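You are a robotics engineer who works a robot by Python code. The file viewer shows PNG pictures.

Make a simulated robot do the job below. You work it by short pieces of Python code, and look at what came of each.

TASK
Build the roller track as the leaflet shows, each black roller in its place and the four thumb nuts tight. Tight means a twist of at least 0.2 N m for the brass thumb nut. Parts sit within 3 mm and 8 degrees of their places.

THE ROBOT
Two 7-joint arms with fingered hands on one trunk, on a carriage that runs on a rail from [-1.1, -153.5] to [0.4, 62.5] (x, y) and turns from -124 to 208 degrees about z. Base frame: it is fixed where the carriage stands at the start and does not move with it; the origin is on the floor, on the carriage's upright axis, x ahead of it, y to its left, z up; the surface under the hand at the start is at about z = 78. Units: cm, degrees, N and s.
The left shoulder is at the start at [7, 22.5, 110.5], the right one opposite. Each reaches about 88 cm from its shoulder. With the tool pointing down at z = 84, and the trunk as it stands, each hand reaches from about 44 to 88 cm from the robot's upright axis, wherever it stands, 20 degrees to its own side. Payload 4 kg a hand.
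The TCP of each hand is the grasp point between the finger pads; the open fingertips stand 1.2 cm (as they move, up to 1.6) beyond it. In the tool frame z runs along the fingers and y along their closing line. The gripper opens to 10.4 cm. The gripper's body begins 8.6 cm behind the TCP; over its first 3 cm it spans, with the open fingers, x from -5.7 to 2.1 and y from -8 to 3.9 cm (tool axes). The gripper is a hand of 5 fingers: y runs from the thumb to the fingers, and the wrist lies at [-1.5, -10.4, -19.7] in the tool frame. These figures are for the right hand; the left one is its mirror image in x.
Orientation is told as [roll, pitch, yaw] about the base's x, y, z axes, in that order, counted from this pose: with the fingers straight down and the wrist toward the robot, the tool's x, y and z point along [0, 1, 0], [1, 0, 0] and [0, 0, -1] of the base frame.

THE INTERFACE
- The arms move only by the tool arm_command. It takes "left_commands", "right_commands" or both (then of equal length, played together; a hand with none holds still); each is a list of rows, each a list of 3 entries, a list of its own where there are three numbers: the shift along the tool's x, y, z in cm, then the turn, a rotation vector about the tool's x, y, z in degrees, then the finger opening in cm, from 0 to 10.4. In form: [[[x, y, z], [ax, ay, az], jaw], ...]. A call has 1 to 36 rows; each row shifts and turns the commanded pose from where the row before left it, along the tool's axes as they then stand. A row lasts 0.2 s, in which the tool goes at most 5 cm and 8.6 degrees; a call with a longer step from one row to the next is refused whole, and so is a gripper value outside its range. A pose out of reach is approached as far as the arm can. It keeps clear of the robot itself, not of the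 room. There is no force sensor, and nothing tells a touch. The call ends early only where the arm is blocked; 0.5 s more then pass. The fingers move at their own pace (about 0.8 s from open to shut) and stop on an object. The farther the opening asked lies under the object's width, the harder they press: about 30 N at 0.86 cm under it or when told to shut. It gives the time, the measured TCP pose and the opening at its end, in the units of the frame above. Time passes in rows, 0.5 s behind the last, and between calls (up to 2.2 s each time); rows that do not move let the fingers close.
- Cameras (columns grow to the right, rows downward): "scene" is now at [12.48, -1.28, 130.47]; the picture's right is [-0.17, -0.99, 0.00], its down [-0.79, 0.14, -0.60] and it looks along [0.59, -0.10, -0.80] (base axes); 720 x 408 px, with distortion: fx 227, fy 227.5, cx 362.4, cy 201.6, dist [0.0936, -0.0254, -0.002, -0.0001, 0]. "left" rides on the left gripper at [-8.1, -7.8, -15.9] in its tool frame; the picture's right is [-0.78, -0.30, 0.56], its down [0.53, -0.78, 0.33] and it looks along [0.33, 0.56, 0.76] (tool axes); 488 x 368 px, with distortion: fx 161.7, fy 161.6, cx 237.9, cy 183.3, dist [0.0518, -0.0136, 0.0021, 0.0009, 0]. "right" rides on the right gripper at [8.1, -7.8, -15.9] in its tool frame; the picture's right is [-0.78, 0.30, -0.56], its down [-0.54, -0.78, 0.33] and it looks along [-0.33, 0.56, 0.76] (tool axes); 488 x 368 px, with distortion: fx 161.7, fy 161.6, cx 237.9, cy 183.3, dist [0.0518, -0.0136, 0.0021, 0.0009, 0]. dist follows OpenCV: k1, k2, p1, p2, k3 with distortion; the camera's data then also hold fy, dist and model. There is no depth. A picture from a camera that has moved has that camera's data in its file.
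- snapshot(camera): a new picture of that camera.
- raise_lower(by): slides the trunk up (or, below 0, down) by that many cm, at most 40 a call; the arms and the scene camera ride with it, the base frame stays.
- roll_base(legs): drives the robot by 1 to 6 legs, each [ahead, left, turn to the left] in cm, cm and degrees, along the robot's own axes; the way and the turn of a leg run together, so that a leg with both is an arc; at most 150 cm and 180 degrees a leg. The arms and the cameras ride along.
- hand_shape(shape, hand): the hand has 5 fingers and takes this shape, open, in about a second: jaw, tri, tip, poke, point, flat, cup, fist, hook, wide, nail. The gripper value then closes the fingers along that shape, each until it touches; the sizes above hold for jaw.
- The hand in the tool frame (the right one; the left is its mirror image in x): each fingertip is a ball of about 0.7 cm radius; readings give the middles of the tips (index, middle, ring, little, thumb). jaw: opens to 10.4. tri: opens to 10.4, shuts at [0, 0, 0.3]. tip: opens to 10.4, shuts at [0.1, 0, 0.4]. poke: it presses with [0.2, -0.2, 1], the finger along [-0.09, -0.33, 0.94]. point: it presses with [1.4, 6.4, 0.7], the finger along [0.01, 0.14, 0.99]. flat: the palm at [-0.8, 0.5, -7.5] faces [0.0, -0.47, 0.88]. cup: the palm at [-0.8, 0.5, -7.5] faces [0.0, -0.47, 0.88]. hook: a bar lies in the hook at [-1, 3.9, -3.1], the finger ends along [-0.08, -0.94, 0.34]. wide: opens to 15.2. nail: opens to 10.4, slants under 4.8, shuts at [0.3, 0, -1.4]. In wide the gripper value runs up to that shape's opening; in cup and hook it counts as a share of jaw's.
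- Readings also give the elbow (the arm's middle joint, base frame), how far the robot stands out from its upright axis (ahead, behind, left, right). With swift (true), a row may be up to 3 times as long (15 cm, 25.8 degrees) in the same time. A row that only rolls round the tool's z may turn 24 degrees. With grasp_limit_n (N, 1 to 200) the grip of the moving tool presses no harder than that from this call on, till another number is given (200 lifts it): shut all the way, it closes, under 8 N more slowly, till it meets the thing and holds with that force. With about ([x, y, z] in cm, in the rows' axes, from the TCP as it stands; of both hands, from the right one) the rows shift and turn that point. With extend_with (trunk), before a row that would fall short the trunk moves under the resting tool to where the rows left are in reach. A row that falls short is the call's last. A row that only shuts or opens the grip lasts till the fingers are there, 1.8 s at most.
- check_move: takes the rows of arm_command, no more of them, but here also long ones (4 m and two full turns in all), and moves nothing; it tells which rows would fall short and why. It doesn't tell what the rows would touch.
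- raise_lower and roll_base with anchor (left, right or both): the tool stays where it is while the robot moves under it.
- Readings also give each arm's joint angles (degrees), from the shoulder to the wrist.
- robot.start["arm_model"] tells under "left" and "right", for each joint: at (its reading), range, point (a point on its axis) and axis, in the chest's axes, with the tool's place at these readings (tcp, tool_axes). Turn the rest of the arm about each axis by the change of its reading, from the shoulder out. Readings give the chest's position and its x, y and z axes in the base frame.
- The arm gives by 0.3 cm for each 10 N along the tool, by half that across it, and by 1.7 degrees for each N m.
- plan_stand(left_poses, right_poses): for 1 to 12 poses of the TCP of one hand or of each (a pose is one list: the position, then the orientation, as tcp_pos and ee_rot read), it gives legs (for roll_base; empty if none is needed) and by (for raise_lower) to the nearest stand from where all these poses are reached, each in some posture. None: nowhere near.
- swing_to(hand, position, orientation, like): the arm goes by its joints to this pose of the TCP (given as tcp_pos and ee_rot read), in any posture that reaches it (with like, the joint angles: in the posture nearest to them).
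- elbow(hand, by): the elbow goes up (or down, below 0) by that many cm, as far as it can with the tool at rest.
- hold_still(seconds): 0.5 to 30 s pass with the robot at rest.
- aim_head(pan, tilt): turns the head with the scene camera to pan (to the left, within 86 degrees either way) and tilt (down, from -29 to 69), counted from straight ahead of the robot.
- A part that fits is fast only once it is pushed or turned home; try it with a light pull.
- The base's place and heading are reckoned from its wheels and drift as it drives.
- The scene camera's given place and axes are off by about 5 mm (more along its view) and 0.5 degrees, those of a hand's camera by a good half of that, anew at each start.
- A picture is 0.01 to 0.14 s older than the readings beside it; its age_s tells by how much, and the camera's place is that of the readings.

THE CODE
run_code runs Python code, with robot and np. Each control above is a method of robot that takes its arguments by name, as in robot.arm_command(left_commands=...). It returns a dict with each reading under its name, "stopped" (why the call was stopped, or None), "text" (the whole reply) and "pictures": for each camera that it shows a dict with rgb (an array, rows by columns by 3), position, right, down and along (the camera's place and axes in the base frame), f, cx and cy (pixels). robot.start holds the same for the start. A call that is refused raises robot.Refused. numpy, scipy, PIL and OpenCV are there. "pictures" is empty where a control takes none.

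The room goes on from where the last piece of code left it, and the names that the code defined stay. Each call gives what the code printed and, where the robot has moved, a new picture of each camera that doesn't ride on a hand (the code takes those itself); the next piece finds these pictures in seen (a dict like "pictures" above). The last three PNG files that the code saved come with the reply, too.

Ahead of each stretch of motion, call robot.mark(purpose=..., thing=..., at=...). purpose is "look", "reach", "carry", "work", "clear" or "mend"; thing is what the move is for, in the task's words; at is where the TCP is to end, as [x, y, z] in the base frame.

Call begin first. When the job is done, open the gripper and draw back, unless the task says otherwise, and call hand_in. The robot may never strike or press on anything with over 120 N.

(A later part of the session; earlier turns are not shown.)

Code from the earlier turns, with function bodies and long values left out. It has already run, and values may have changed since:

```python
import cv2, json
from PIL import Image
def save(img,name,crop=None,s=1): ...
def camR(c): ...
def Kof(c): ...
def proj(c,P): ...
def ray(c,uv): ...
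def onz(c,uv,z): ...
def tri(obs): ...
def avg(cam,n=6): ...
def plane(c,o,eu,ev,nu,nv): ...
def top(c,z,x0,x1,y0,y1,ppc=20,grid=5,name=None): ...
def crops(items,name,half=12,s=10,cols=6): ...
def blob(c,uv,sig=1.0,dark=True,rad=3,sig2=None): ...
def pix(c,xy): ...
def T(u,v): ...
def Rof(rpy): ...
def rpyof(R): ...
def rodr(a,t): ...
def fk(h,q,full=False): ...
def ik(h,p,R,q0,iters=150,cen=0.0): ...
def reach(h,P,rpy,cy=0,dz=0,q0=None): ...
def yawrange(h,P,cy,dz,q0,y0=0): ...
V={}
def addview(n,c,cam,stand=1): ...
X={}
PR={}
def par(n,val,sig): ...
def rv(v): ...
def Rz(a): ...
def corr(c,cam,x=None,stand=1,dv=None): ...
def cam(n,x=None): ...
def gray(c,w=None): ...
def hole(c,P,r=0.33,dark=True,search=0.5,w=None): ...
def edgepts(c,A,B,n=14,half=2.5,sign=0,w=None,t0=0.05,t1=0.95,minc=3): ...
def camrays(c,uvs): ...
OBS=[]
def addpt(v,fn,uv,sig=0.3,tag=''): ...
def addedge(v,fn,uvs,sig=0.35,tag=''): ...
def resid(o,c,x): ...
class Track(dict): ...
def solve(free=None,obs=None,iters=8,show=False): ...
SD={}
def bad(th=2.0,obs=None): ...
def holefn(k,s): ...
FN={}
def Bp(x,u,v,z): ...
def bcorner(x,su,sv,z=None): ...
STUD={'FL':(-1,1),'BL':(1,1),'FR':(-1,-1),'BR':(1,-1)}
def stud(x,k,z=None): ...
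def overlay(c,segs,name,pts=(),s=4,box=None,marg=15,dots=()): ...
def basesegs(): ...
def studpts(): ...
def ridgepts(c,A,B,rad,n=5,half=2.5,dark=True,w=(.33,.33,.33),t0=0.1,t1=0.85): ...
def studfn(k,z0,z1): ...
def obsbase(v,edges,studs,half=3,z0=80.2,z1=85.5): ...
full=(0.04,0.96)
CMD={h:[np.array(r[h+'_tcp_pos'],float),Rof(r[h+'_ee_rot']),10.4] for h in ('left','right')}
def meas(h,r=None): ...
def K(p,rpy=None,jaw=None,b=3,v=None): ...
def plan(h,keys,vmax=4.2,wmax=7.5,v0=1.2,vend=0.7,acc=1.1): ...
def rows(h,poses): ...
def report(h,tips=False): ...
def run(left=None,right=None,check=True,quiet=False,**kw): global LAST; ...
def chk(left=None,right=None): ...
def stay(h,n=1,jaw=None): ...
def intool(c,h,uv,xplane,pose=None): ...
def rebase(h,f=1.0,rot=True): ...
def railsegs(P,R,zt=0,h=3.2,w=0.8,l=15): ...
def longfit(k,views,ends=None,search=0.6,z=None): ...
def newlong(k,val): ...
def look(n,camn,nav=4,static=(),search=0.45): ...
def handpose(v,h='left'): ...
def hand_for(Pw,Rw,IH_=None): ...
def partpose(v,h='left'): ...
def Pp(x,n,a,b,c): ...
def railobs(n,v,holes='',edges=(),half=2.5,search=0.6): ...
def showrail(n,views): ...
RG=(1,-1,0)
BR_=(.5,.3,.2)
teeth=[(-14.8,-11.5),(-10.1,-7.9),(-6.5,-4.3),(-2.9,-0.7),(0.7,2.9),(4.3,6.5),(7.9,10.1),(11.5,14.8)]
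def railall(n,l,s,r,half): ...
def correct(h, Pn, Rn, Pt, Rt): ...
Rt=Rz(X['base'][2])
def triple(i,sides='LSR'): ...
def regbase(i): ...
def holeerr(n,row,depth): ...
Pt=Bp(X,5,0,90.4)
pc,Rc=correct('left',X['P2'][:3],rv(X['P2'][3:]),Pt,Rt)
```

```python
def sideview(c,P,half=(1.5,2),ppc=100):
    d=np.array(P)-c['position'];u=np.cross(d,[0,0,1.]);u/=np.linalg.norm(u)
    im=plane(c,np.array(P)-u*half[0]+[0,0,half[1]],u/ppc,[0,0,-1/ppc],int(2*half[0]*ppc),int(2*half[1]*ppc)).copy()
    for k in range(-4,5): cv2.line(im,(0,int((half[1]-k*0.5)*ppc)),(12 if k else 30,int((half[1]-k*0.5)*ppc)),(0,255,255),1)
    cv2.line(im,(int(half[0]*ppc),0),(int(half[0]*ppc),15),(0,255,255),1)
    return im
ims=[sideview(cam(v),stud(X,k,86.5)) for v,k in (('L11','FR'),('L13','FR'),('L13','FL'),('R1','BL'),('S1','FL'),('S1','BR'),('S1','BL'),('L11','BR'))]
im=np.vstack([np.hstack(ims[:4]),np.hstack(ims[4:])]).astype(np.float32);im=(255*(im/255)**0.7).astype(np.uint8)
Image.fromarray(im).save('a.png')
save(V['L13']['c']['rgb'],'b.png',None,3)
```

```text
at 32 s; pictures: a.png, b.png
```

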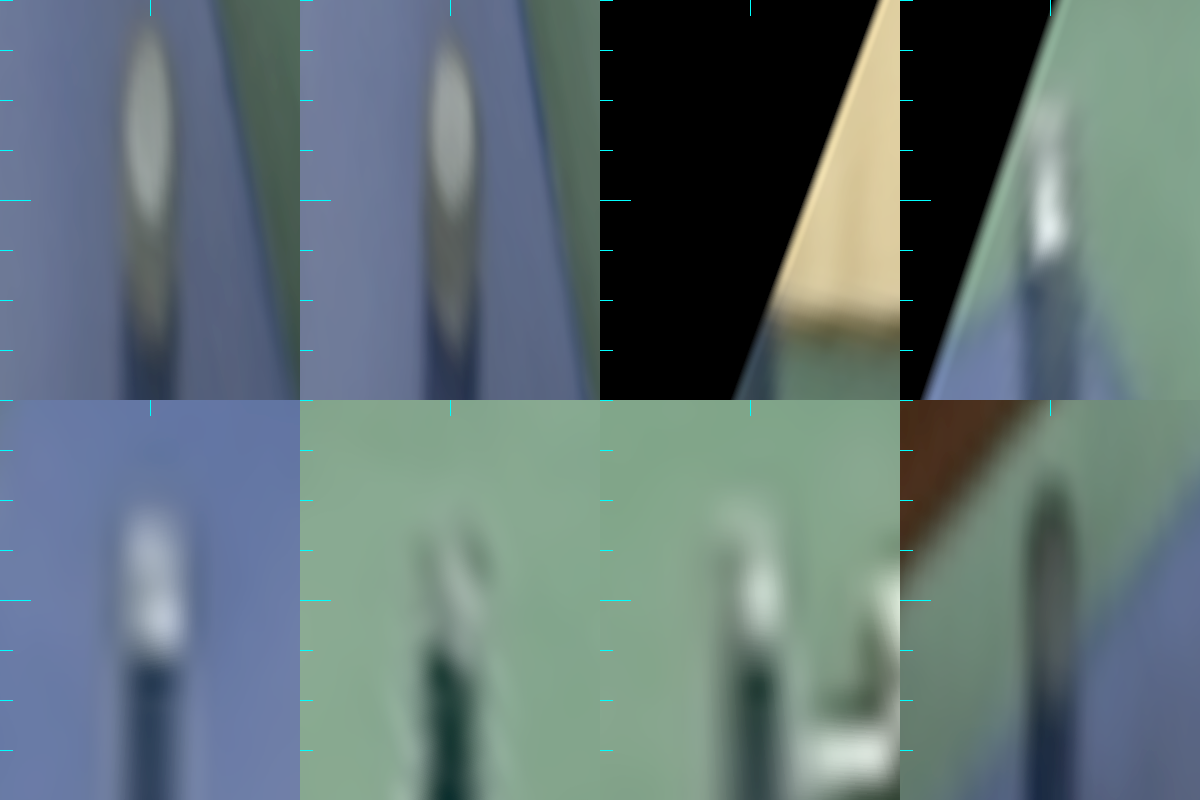

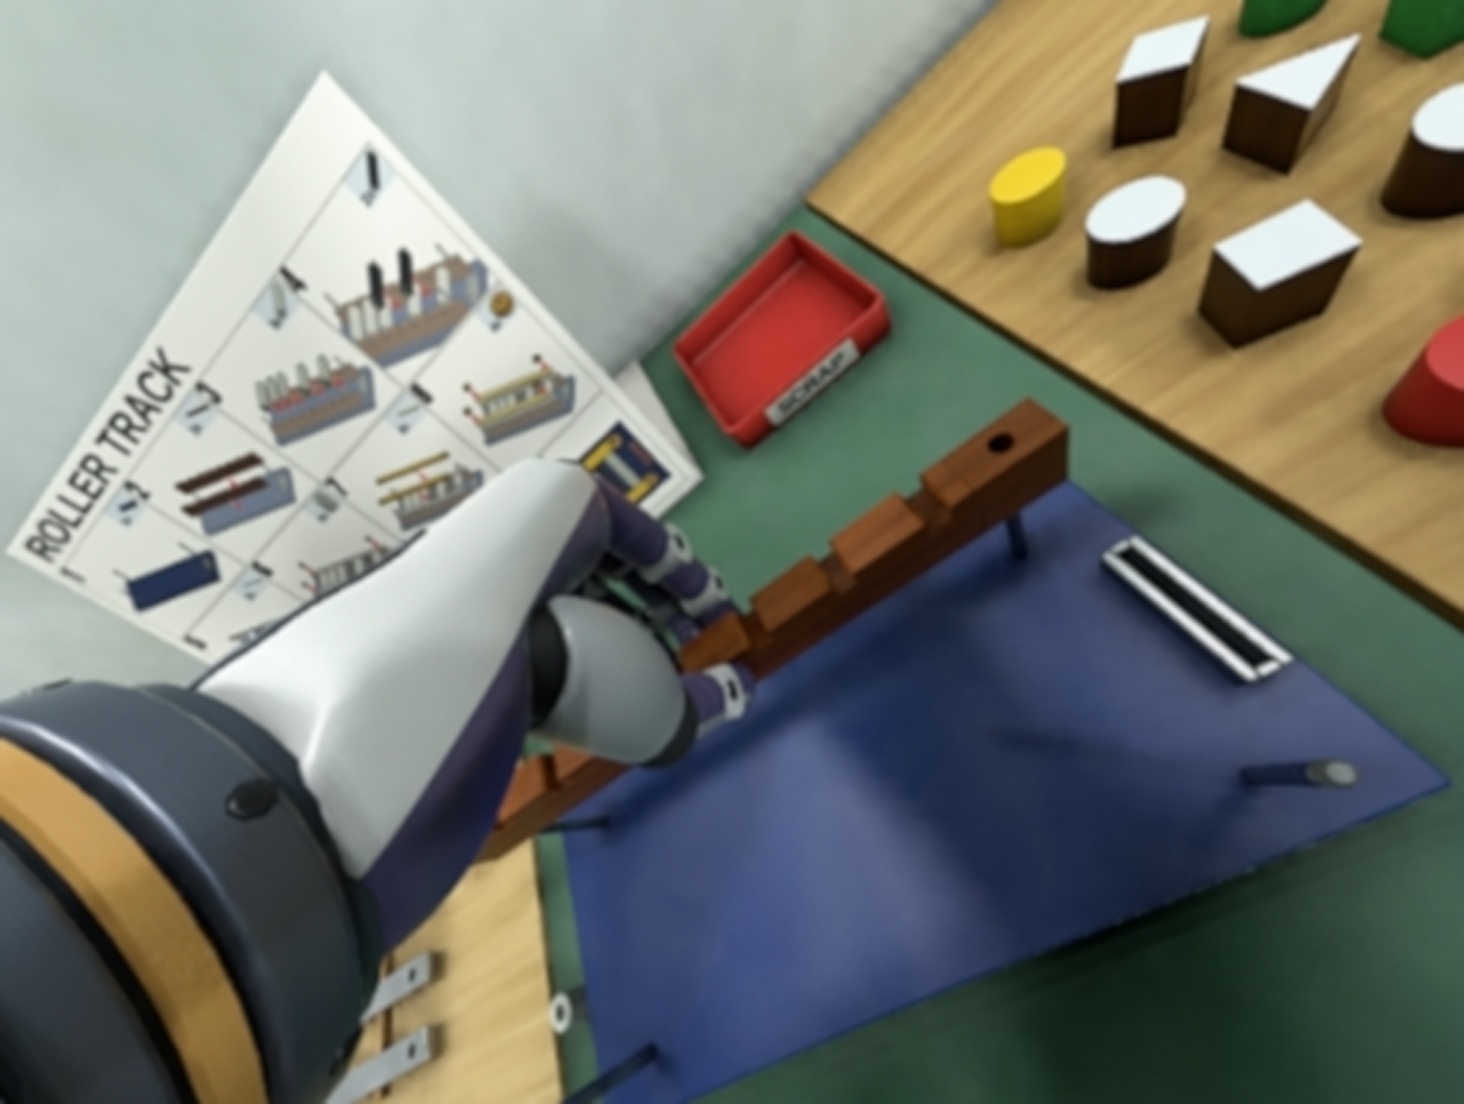

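```python
robot.mark(purpose='work',thing='brown rail onto the rear studs',at=[56.9,-29.8,82.8])
p0=CMD['left'][0].copy();R_=CMD['left'][1]
run([(p0+[0,0.03,0.4],R_,0),(p0+[0,0.08,0.65],R_,0),(p0+[0,0.16,0.65],R_,0),(p0+[0,0.2,0.6],R_,0)])
def railcheck(i,n,guess,row,show=True):
    triple(i);regbase(i)
    par(n,guess,[1,1,0.7,3,5,5])
    for half in (3,2,1.5):
        railall(n,'L%d'%i,'S%d'%i,'R%d'%i,half);solve(free=[n],obs=[o for o in OBS if o[5].startswith(n+'_')])
    print(X[n],SD[n]);holeerr(n,row,3.2)
    if show: showrail(n,['L%d'%i,'S%d'%i])
railcheck(14,'P4',X['P3']+[0,0.1,meas('left')[0][2]-89.11,0,0,0],'B')
```

```text
left t 32.9 pos [ 57.06 -29.67  88.84] rpy [-1.1 -0.2 -5.9] w 0.58 | err [ 0.21 -0.08 -0.06] [ 0.02 -0.19  0.05] | q [69, 11, -69, 96, 36, -94, 66] chest [-0.17, -24.32, 110.41] 
rms 0.43 n 70
rms 0.37 n 46
rms 0.38 n 46
rms 0.35 n 46
[ 56.68 -27.77  89.42   0.64   0.07  -0.19] [0.05 0.03 0.07 0.37 0.47 0.22]
BL hole mouth - tip [-0.11  0.08 -0.63]
BR hole mouth - tip [-0.01  0.08 -0.93]
at 33 s; pictures: scene, a.png, b.png
```

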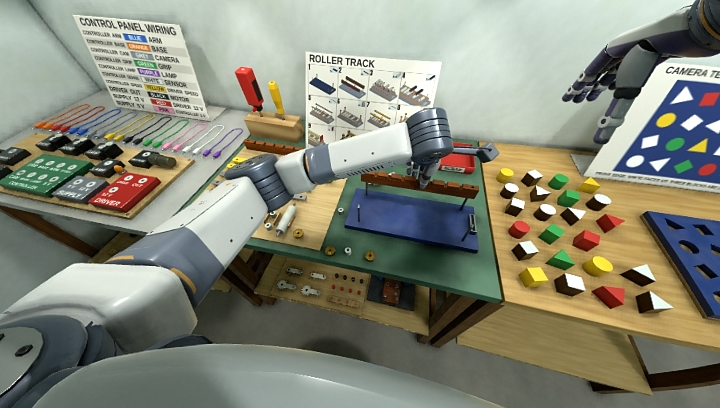

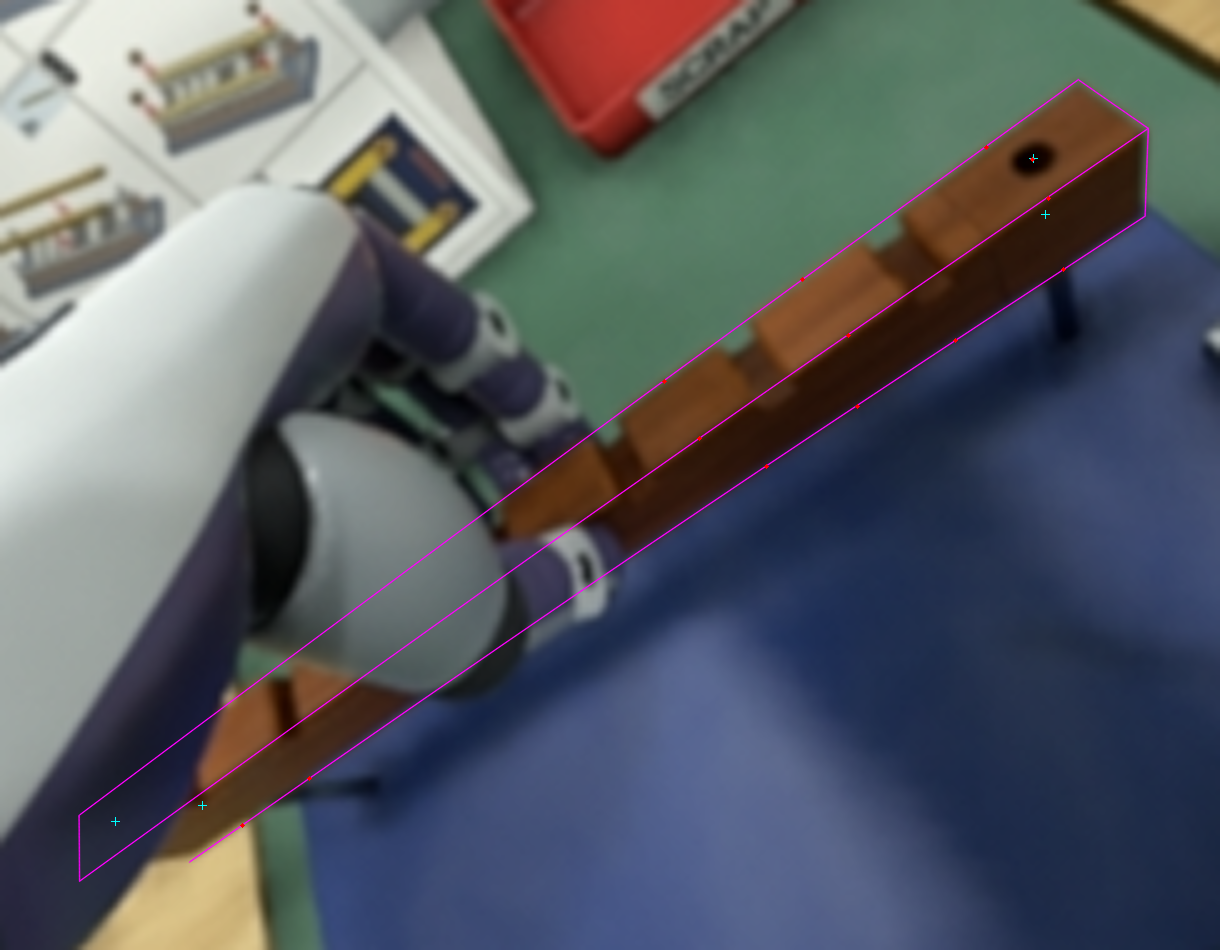

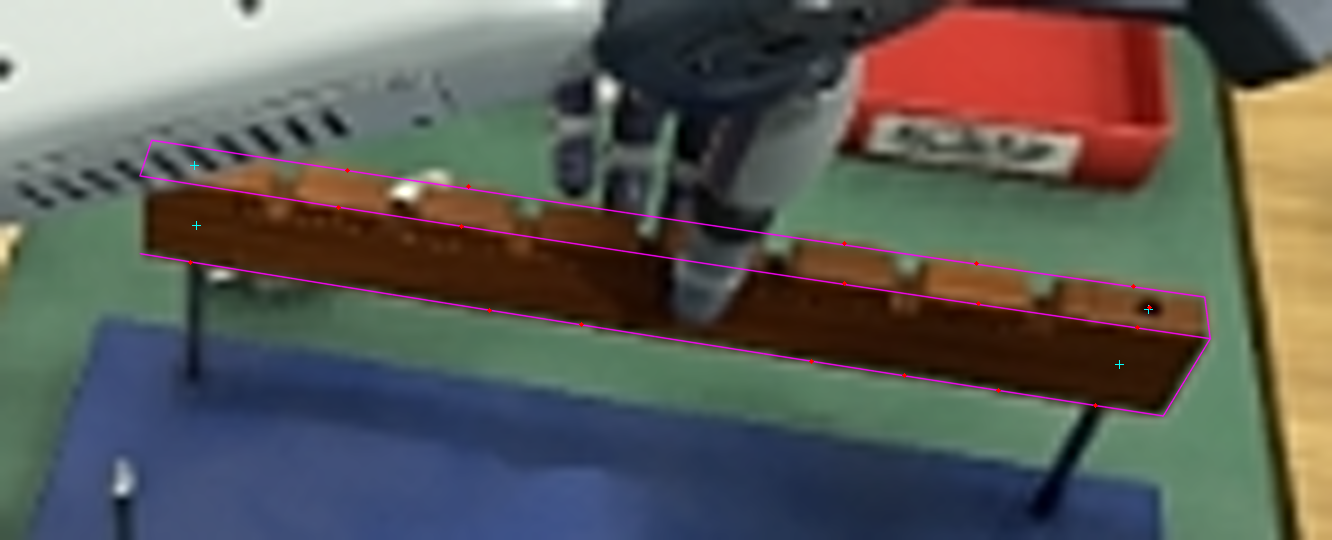

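```python
p0=CMD['left'][0].copy()
run(plan('left',[K(p0+[0.03,-0.03,-1.5])],vmax=0.5,v0=0.3,vend=0.4))
railcheck(15,'P5',X['P4']+[0,0,meas('left')[0][2]-88.84,0,0,0],'B')
```

```text
left t 34.1 pos [ 56.96 -29.7   87.31] rpy [-1.1 -0.1 -5.9] w 0.58 | err [ 0.08 -0.08 -0.09] [ 0.03 -0.09  0.05] | q [68, 11, -70, 96, 34, -92, 66] chest [-0.2, -24.27, 110.42] 
rms 0.56 n 66
rms 0.74 n 46
rms 0.75 n 46
rms 0.76 n 46
[ 56.75 -27.76  87.85   0.33   0.96  -0.18] [0.05 0.03 0.07 0.4  0.49 0.24]
BL hole mouth - tip [-0.09  0.07 -2.27]
BR hole mouth - tip [ 0.02  0.07 -2.43]
at 34 s; pictures: scene, a.png, b.png
```

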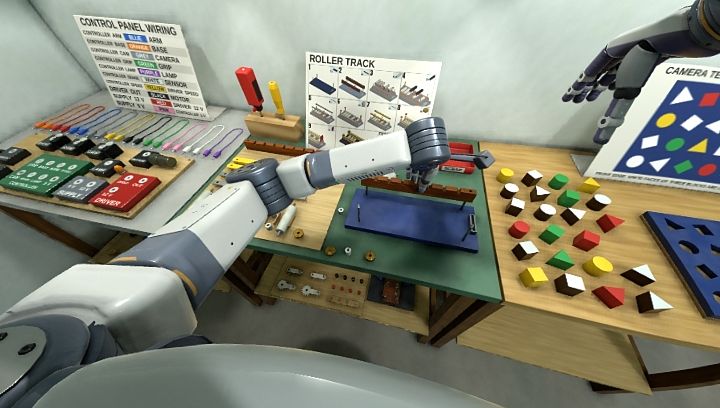

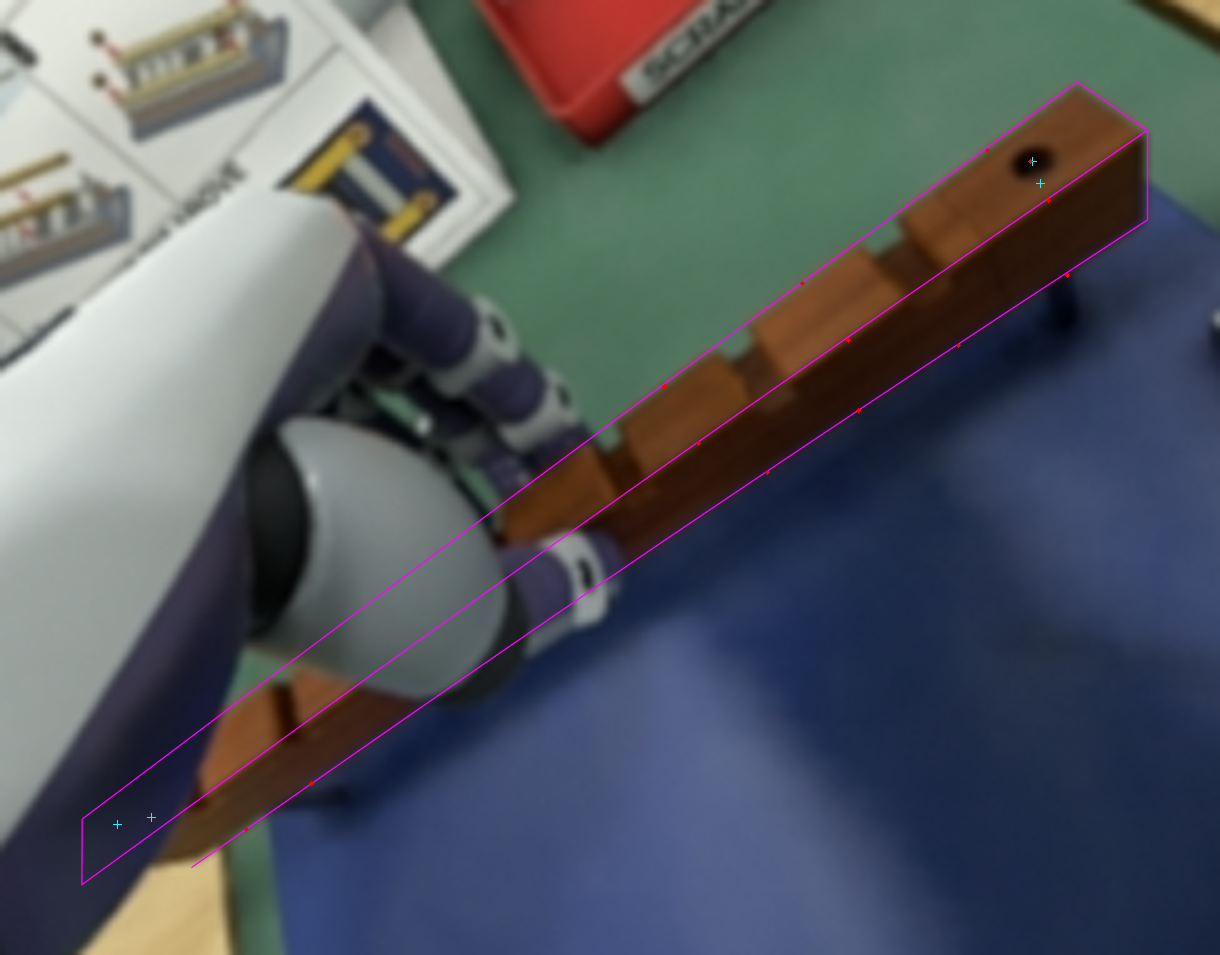

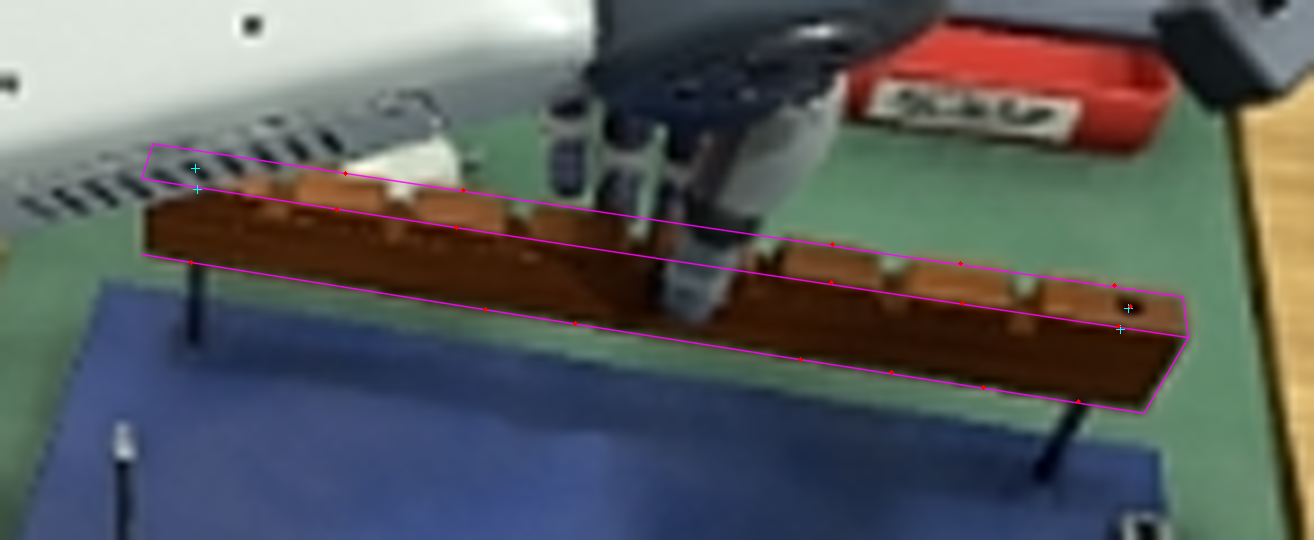

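```python
p0=CMD['left'][0].copy()
run(plan('left',[K(p0+[0,0,-4.7])],vmax=1.0,v0=0.5,vend=0.3,acc=0.4))
L16=look('L16','left');S16=look('S16','scene')
Pt=Bp(X,5,0,X['z_b'][0]+3.2)
for v,nm in (('L16','a'),('S16','b')): overlay(cam(v),railsegs(Pt,Rt)+basesegs(),nm+'.png',[stud(X,k,87.1) for k in STUD],None)
```

```text
left t 35.6 pos [ 57.06 -29.71  82.9 ] rpy [-1.2 -0.3 -6. ] w 0.64 | err [ 0.18 -0.09  0.2 ] [-0.09 -0.28 -0.05] | q [64, 12, -72, 94, 30, -88, 66] chest [-0.19, -24.23, 110.45]
at 36 s; pictures: scene, a.png, b.png
```

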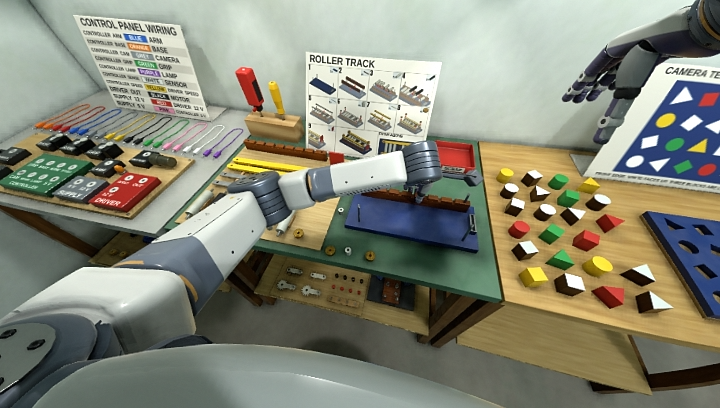

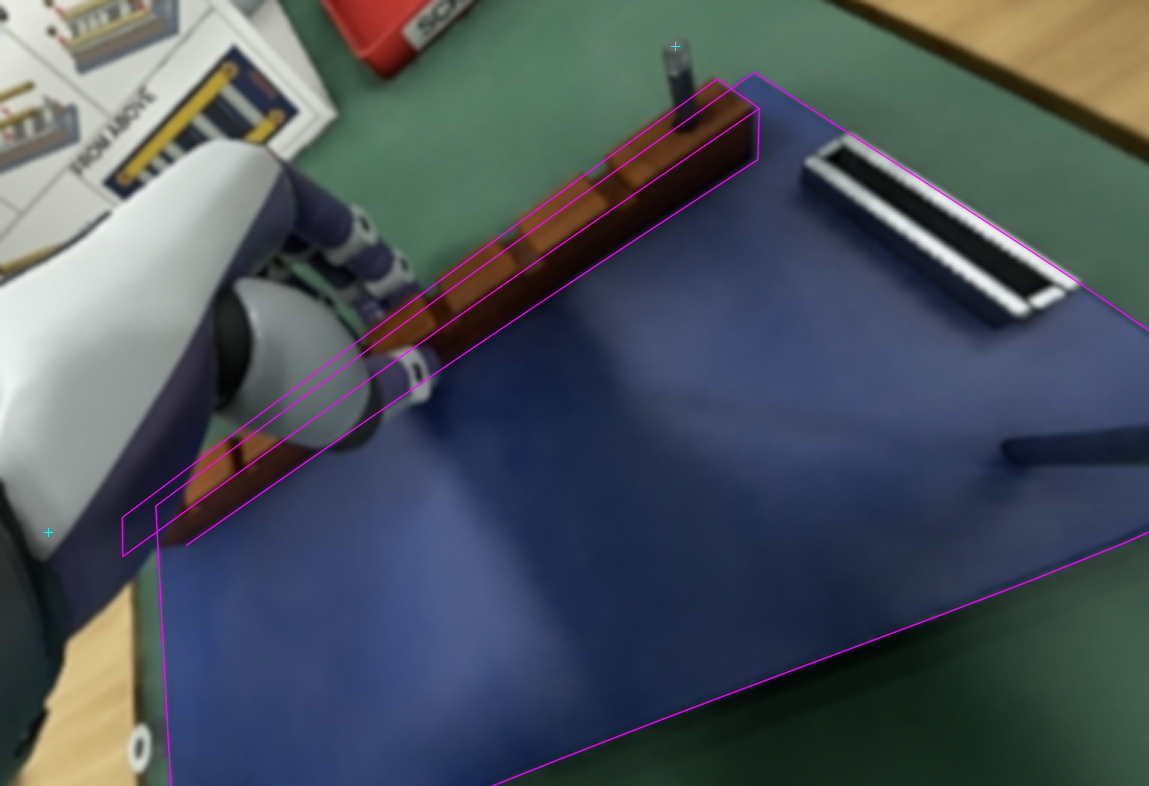

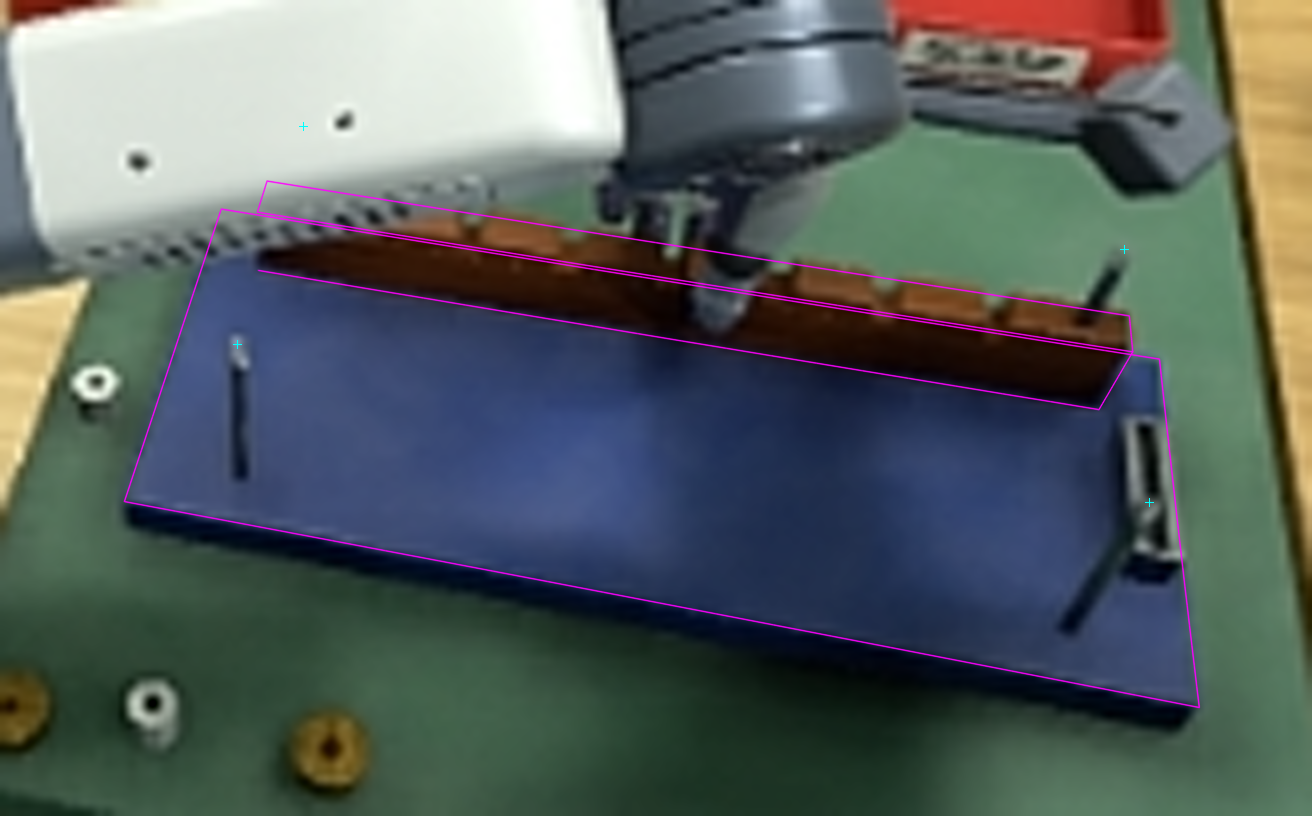

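```python
obsbase('L16',dict(front=full,left=(0.04,0.6)),[],2)
addedge('L16',studfn('BR',84,86),ridgepts(cam('L16'),stud(X,'BR',84),stud(X,'BR',86),0.25,n=3,half=2),0.3,'B_BR')
addedge('L16',studfn('FR',80.6,84),ridgepts(cam('L16'),stud(X,'FR',80.6),stud(X,'FR',84),0.25,n=3,half=2),0.3,'B_FR')
obsbase('S16',dict(front=full,left=(0.04,0.8)),['FL','FR'],2)
par('P6',np.r_[Pt+[0,0,0.1],0,0,X['base'][2]],[.05,.05,0.7,3,1,.2])
for half in (2.5,1.5):
    railobs('P6','L16','',[(1,0,a,b,RG) for a,b in teeth[1:3]]+[(-1,0,a,b,BR_) for a,b in teeth[:3]]+[(-1,1,-14.5,-4.5,(1,0,-1)),(-1,1,8.5,14,(1,0,-1))],half)
    railobs('P6','S16','',[(1,0,a,b,RG) for a,b in teeth[1:3]]+[(-1,0,a,b,BR_) for a,b in teeth[:3]+teeth[5:6]]+[(-1,1,-14.5,-4,(1,0,-1)),(-1,1,1,14,(1,0,-1))],half)
    solve(free=['P6','v_L16','v_S16'],obs=[o for o in OBS if o[0] in('L16','S16')]);print(X['P6'],SD['P6'])
for o in OBS:
    if o[5].startswith('P6'): print(o[0],o[5],resid(o,cam(o[0]),X))
solve();print(X['P6'],X['rh'],X['z_b'],X['z_r'],X['base'])
```

```text
rms 0.4 n 58
[ 56.75 -27.81  83.46   0.05  -0.41  -0.38] [0.04 0.05 0.08 0.39 0.46 0.17]
rms 0.39 n 58
[ 56.74 -27.81  83.47   0.03  -0.39  -0.39] [0.04 0.05 0.08 0.39 0.46 0.17]
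L16 P6_e10 [-0.01]
L16 P6_e10 [-0.02]
L16 P6_e-10 [-0.03]
L16 P6_e-10 [-0.13]
L16 P6_e-10 [0.02]
L16 P6_e-11 [-0.06  0.2   0.2  -0.05]
L16 P6_e-11 [-0.01 -0.04]
S16 P6_e10 [-0.05]
S16 P6_e10 [-0.01]
S16 P6_e-10 [0.07]
S16 P6_e-10 [0.05]
S16 P6_e-10 [0.2]
S16 P6_e-10 [0.05]
S16 P6_e-11 [-0.   -0.03 -0.15 -0.18]
S16 P6_e-11 [ 0.01  0.    0.15 -0.05 -0.04]
rms 0.45 n 1072
[ 56.74 -27.81  83.38   0.07  -0.35  -0.4 ] [3.27] [79.95] [82.] [ 51.71 -27.76  -0.46]
at 36 s; pictures: none, as the robot has not moved
```

```python
PR['z_r']=(np.array([82.1]),np.array([0.05]));solve()
# keep the fit small: freeze the views of the held rail
OBS[:]=[o for o in OBS if not(o[5][0]=='P' and o[5][1].isdigit())]
robot.mark(purpose='clear',thing='brown rail',at=[57,-29.7,90])
p0=CMD['left'][0].copy()
run([(p0+[0,0,0.15],CMD['left'][1],2.9)],quiet=True)
robot.mark(purpose='reach',thing='second brown rail',at=[71.3,16,81.5])
ps=plan('left',[K(p0+[0,0,8.5],b=5),K([69.5,14,91],[0,0,-4.5],b=6),K([71.25,16.0,87.0],b=2),K([71.25,16.0,84.2])])
chk(ps);run(ps)
L17=look('L17','left',static=('g1R','g2R','g1L','g2L','n1'));S17=look('S17','scene',static=('g1R','g2R','g1L','g2L','st2R','st2L','st1L','st1R','sp3','sp4','n3','n4'))
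longfit('r4',['L17','S17'],dict(L17='R',S17='LR'),0.4);solve();bad();print(X['r4'],X['z_r'])
top(cam('L17'),X['z_r'][0],62,75,0,38,36,1,'a.png');
overlay(cam('S17'),railsegs(Bp(X,5,0,X['z_b'][0]+3.27),Rt,h=3.27)+basesegs(),'b.png',[stud(X,k,87.1) for k in STUD],None);
```

```text
rms 0.45 n 1072
17 rows: every row is in reach
left fingertips at the last pose, as now bent (base frame): [[73.3, 15.4, 83.7], [73.4, 17.0, 83.7], [73.4, 18.7, 84.1], [73.3, 20.2, 85.3], [69.2, 16.3, 83.8]]
left t 40.4 pos [71.51 16.   84.16] rpy [-0.3 -0.1 -4.8] w 2.83 | err [ 0.26  0.   -0.04] [-0.31 -0.08 -0.3 ] | q [63, 46, -51, 63, 62, -61, 5] chest [-0.17, -24.35, 110.48] 
rms 0.67 n 854
S11 B_back [-0.  -0.5 -0.5 -0.6 -0.8 -0.7  1.5 -1. ]
L17 g2R [1.2 1.2]
L17 g2L [-0.2 -4.3]
S17 g2L [ 1.  -0.7]
[71.04 17.89 -0.39] [82.1]
at 40 s; pictures: scene, a.png, b.png
```

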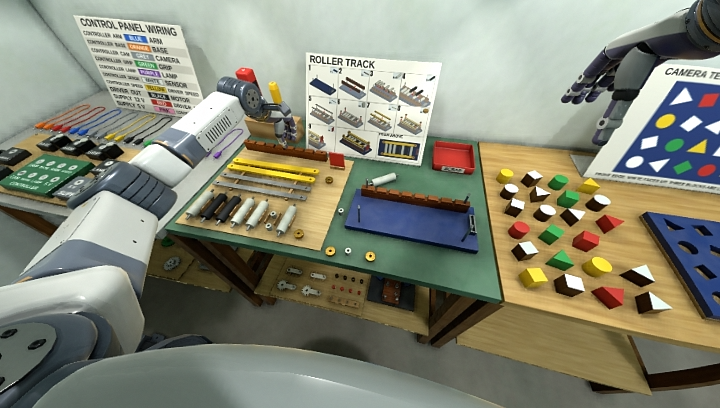

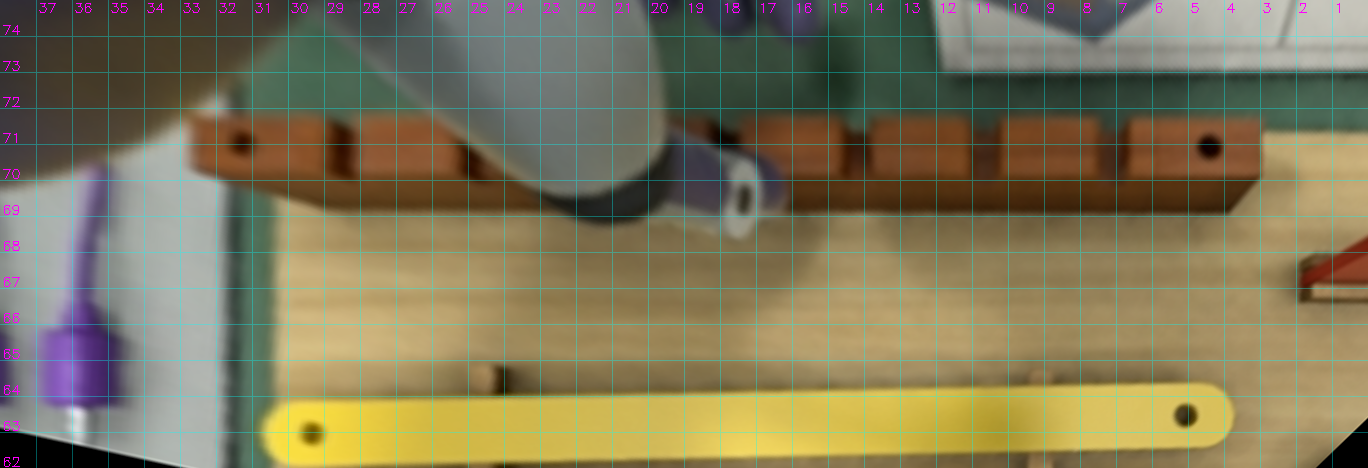

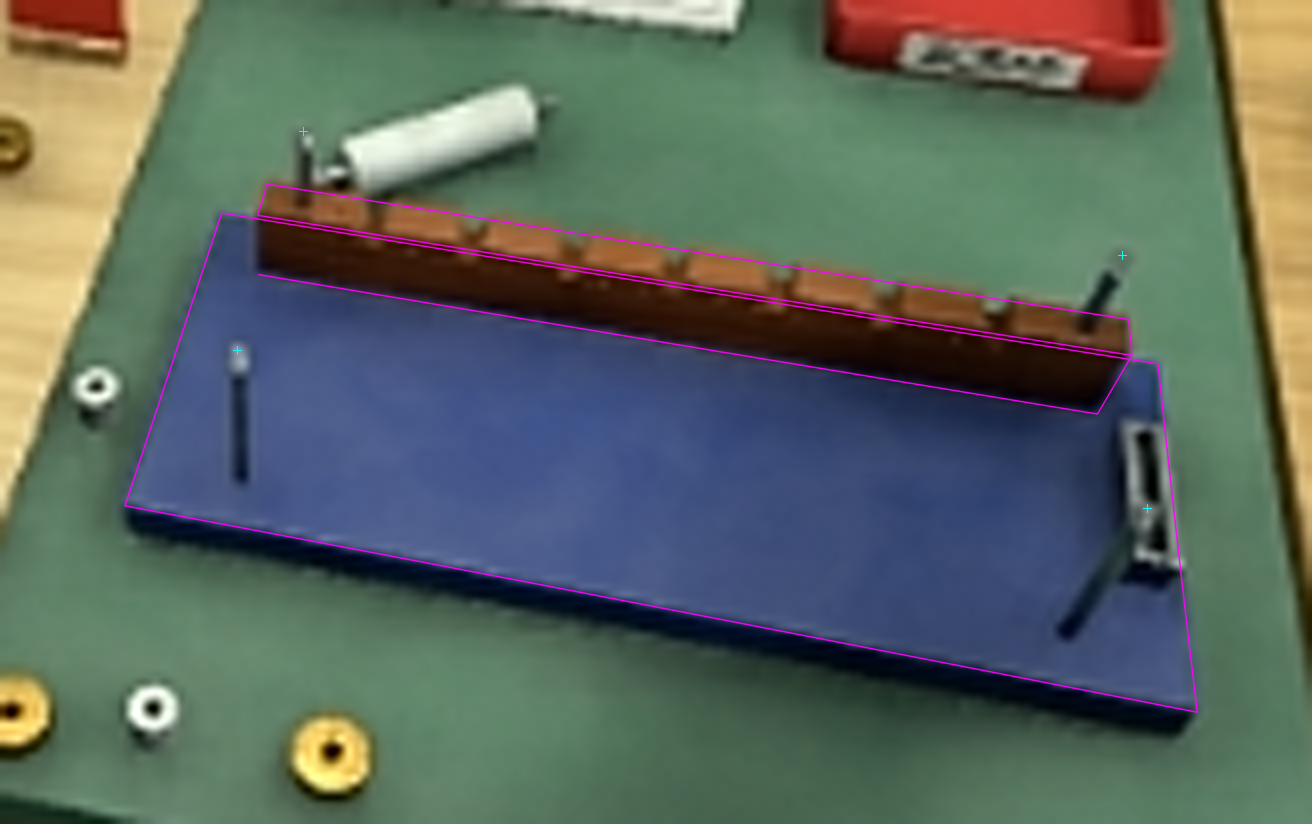

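```python
OBS[:]=[o for o in OBS if not(o[0] in('L17','S17') and o[5][:2]=='g2')]
solve()
pr,Rr_=handpose('L12');IHr=[Rr_.T@(X['P2'][:3]-pr),Rr_.T@rv(X['P2'][3:])];print(IHr[0])
ps=plan('left',[K([71.1,16.02,81.5])],vmax=1.2)
run(ps)
assert abs(meas('left')[0][2]-81.5)<0.3
run(stay('left',1,0.0),grasp_limit_n=20);report('left',True)
ph,Rh=hand_for(Bp(X,-5,0,87.0+3.2+1.2),Rz(X['base'][2]),IHr);print(ph,rpyof(Rh))
robot.mark(purpose='carry',thing='brown rail onto the front studs',at=[round(ph[0],1),round(ph[1],1),82.8])
p0=CMD['left'][0].copy();ph=ph-[0.15,0,-0.1]
ps=plan('left',[K(p0+[0,0,10.5],b=5,v=2.5),K(ph+[0,6,1.5],Rh,b=6),K(ph)],vmax=3.8,acc=0.8,v0=0.8)
assert 'every row is in reach' in chk(ps)
run(ps);report('left',True)
triple(18)
p,R=handpose('L18');P=p+R@IHr[0];Rr=R@IHr[1];hl=[P+Rr@[0,s*13.5,0] for s in (1,-1)]
for v,nm in (('L18','a'),('S18','b'),('R18','c')): overlay(cam(v),railsegs(P,Rr)+basesegs(),nm+'.png',hl+[stud(X,k,87.1) for k in STUD],None)
```

```text
rms 0.48 n 846
[ 1.95 -0.6  -0.57]
left t 41.4 pos [71.31 15.99 81.37] rpy [-0.2 -0.1 -4.7] w 2.83 | err [ 0.21 -0.03 -0.13] [-0.21 -0.08 -0.2 ] | q [62, 46, -54, 62, 63, -57, 5] chest [-0.11, -24.2, 110.26] 
left t 42.8 pos [71.29 15.98 81.4 ] rpy [-0.2 -0.1 -4.8] w 0.77 | err [ 0.19 -0.04 -0.1 ] [-0.21 -0.08 -0.3 ] | q [62, 46, -54, 62, 63, -57, 5] chest [-0.13, -24.2, 110.26] 
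left t 42.8 pos [71.29 15.98 81.4 ] rpy [-0.2 -0.1 -4.8] w 0.77 | err [ 0.19 -0.04 -0.1 ] [-0.21 -0.08 -0.3 ] | q [62, 46, -54, 62, 63, -57, 5] chest [-0.13, -24.2, 110.26] 
  tips [[-0.6, 1.26, 0.36], [1.14, 0.91, 0.48], [2.79, 0.81, 0.07], [4.37, 0.68, -1.22], [-0.07, -1.42, 0.33]]
[ 47.1  -29.71  90.87] [-1.17 -0.16 -5.68]
20 rows: every row is in reach
left fingertips at the last pose, as now bent (base frame): [[48.3, -30.4, 90.5], [48.2, -28.7, 90.5], [48.2, -27.0, 90.7], [48.2, -25.5, 92.0], [45.7, -29.7, 90.6]]
left t 47.3 pos [ 47.04 -29.87  90.91] rpy [-1.2 -0.3 -6. ] w 0.78 | err [ 0.09 -0.16 -0.06] [-0.04 -0.13 -0.32] | q [75, 13, -75, 114, 42, -103, 83] chest [-0.11, -24.19, 110.27] 
left t 47.3 pos [ 47.04 -29.87  90.91] rpy [-1.2 -0.3 -6. ] w 0.78 | err [ 0.09 -0.16 -0.06] [-0.04 -0.13 -0.32] | q [75, 13, -75, 114, 42, -103, 83] chest [-0.11, -24.19, 110.27] 
  tips [[-0.78, 1.18, 0.36], [1.14, 0.91, 0.48], [2.83, 0.67, 0.01], [4.37, 0.68, -1.22], [-0.01, -1.51, 0.31]]
at 47 s; pictures: scene, a.png, b.png, c.png
```

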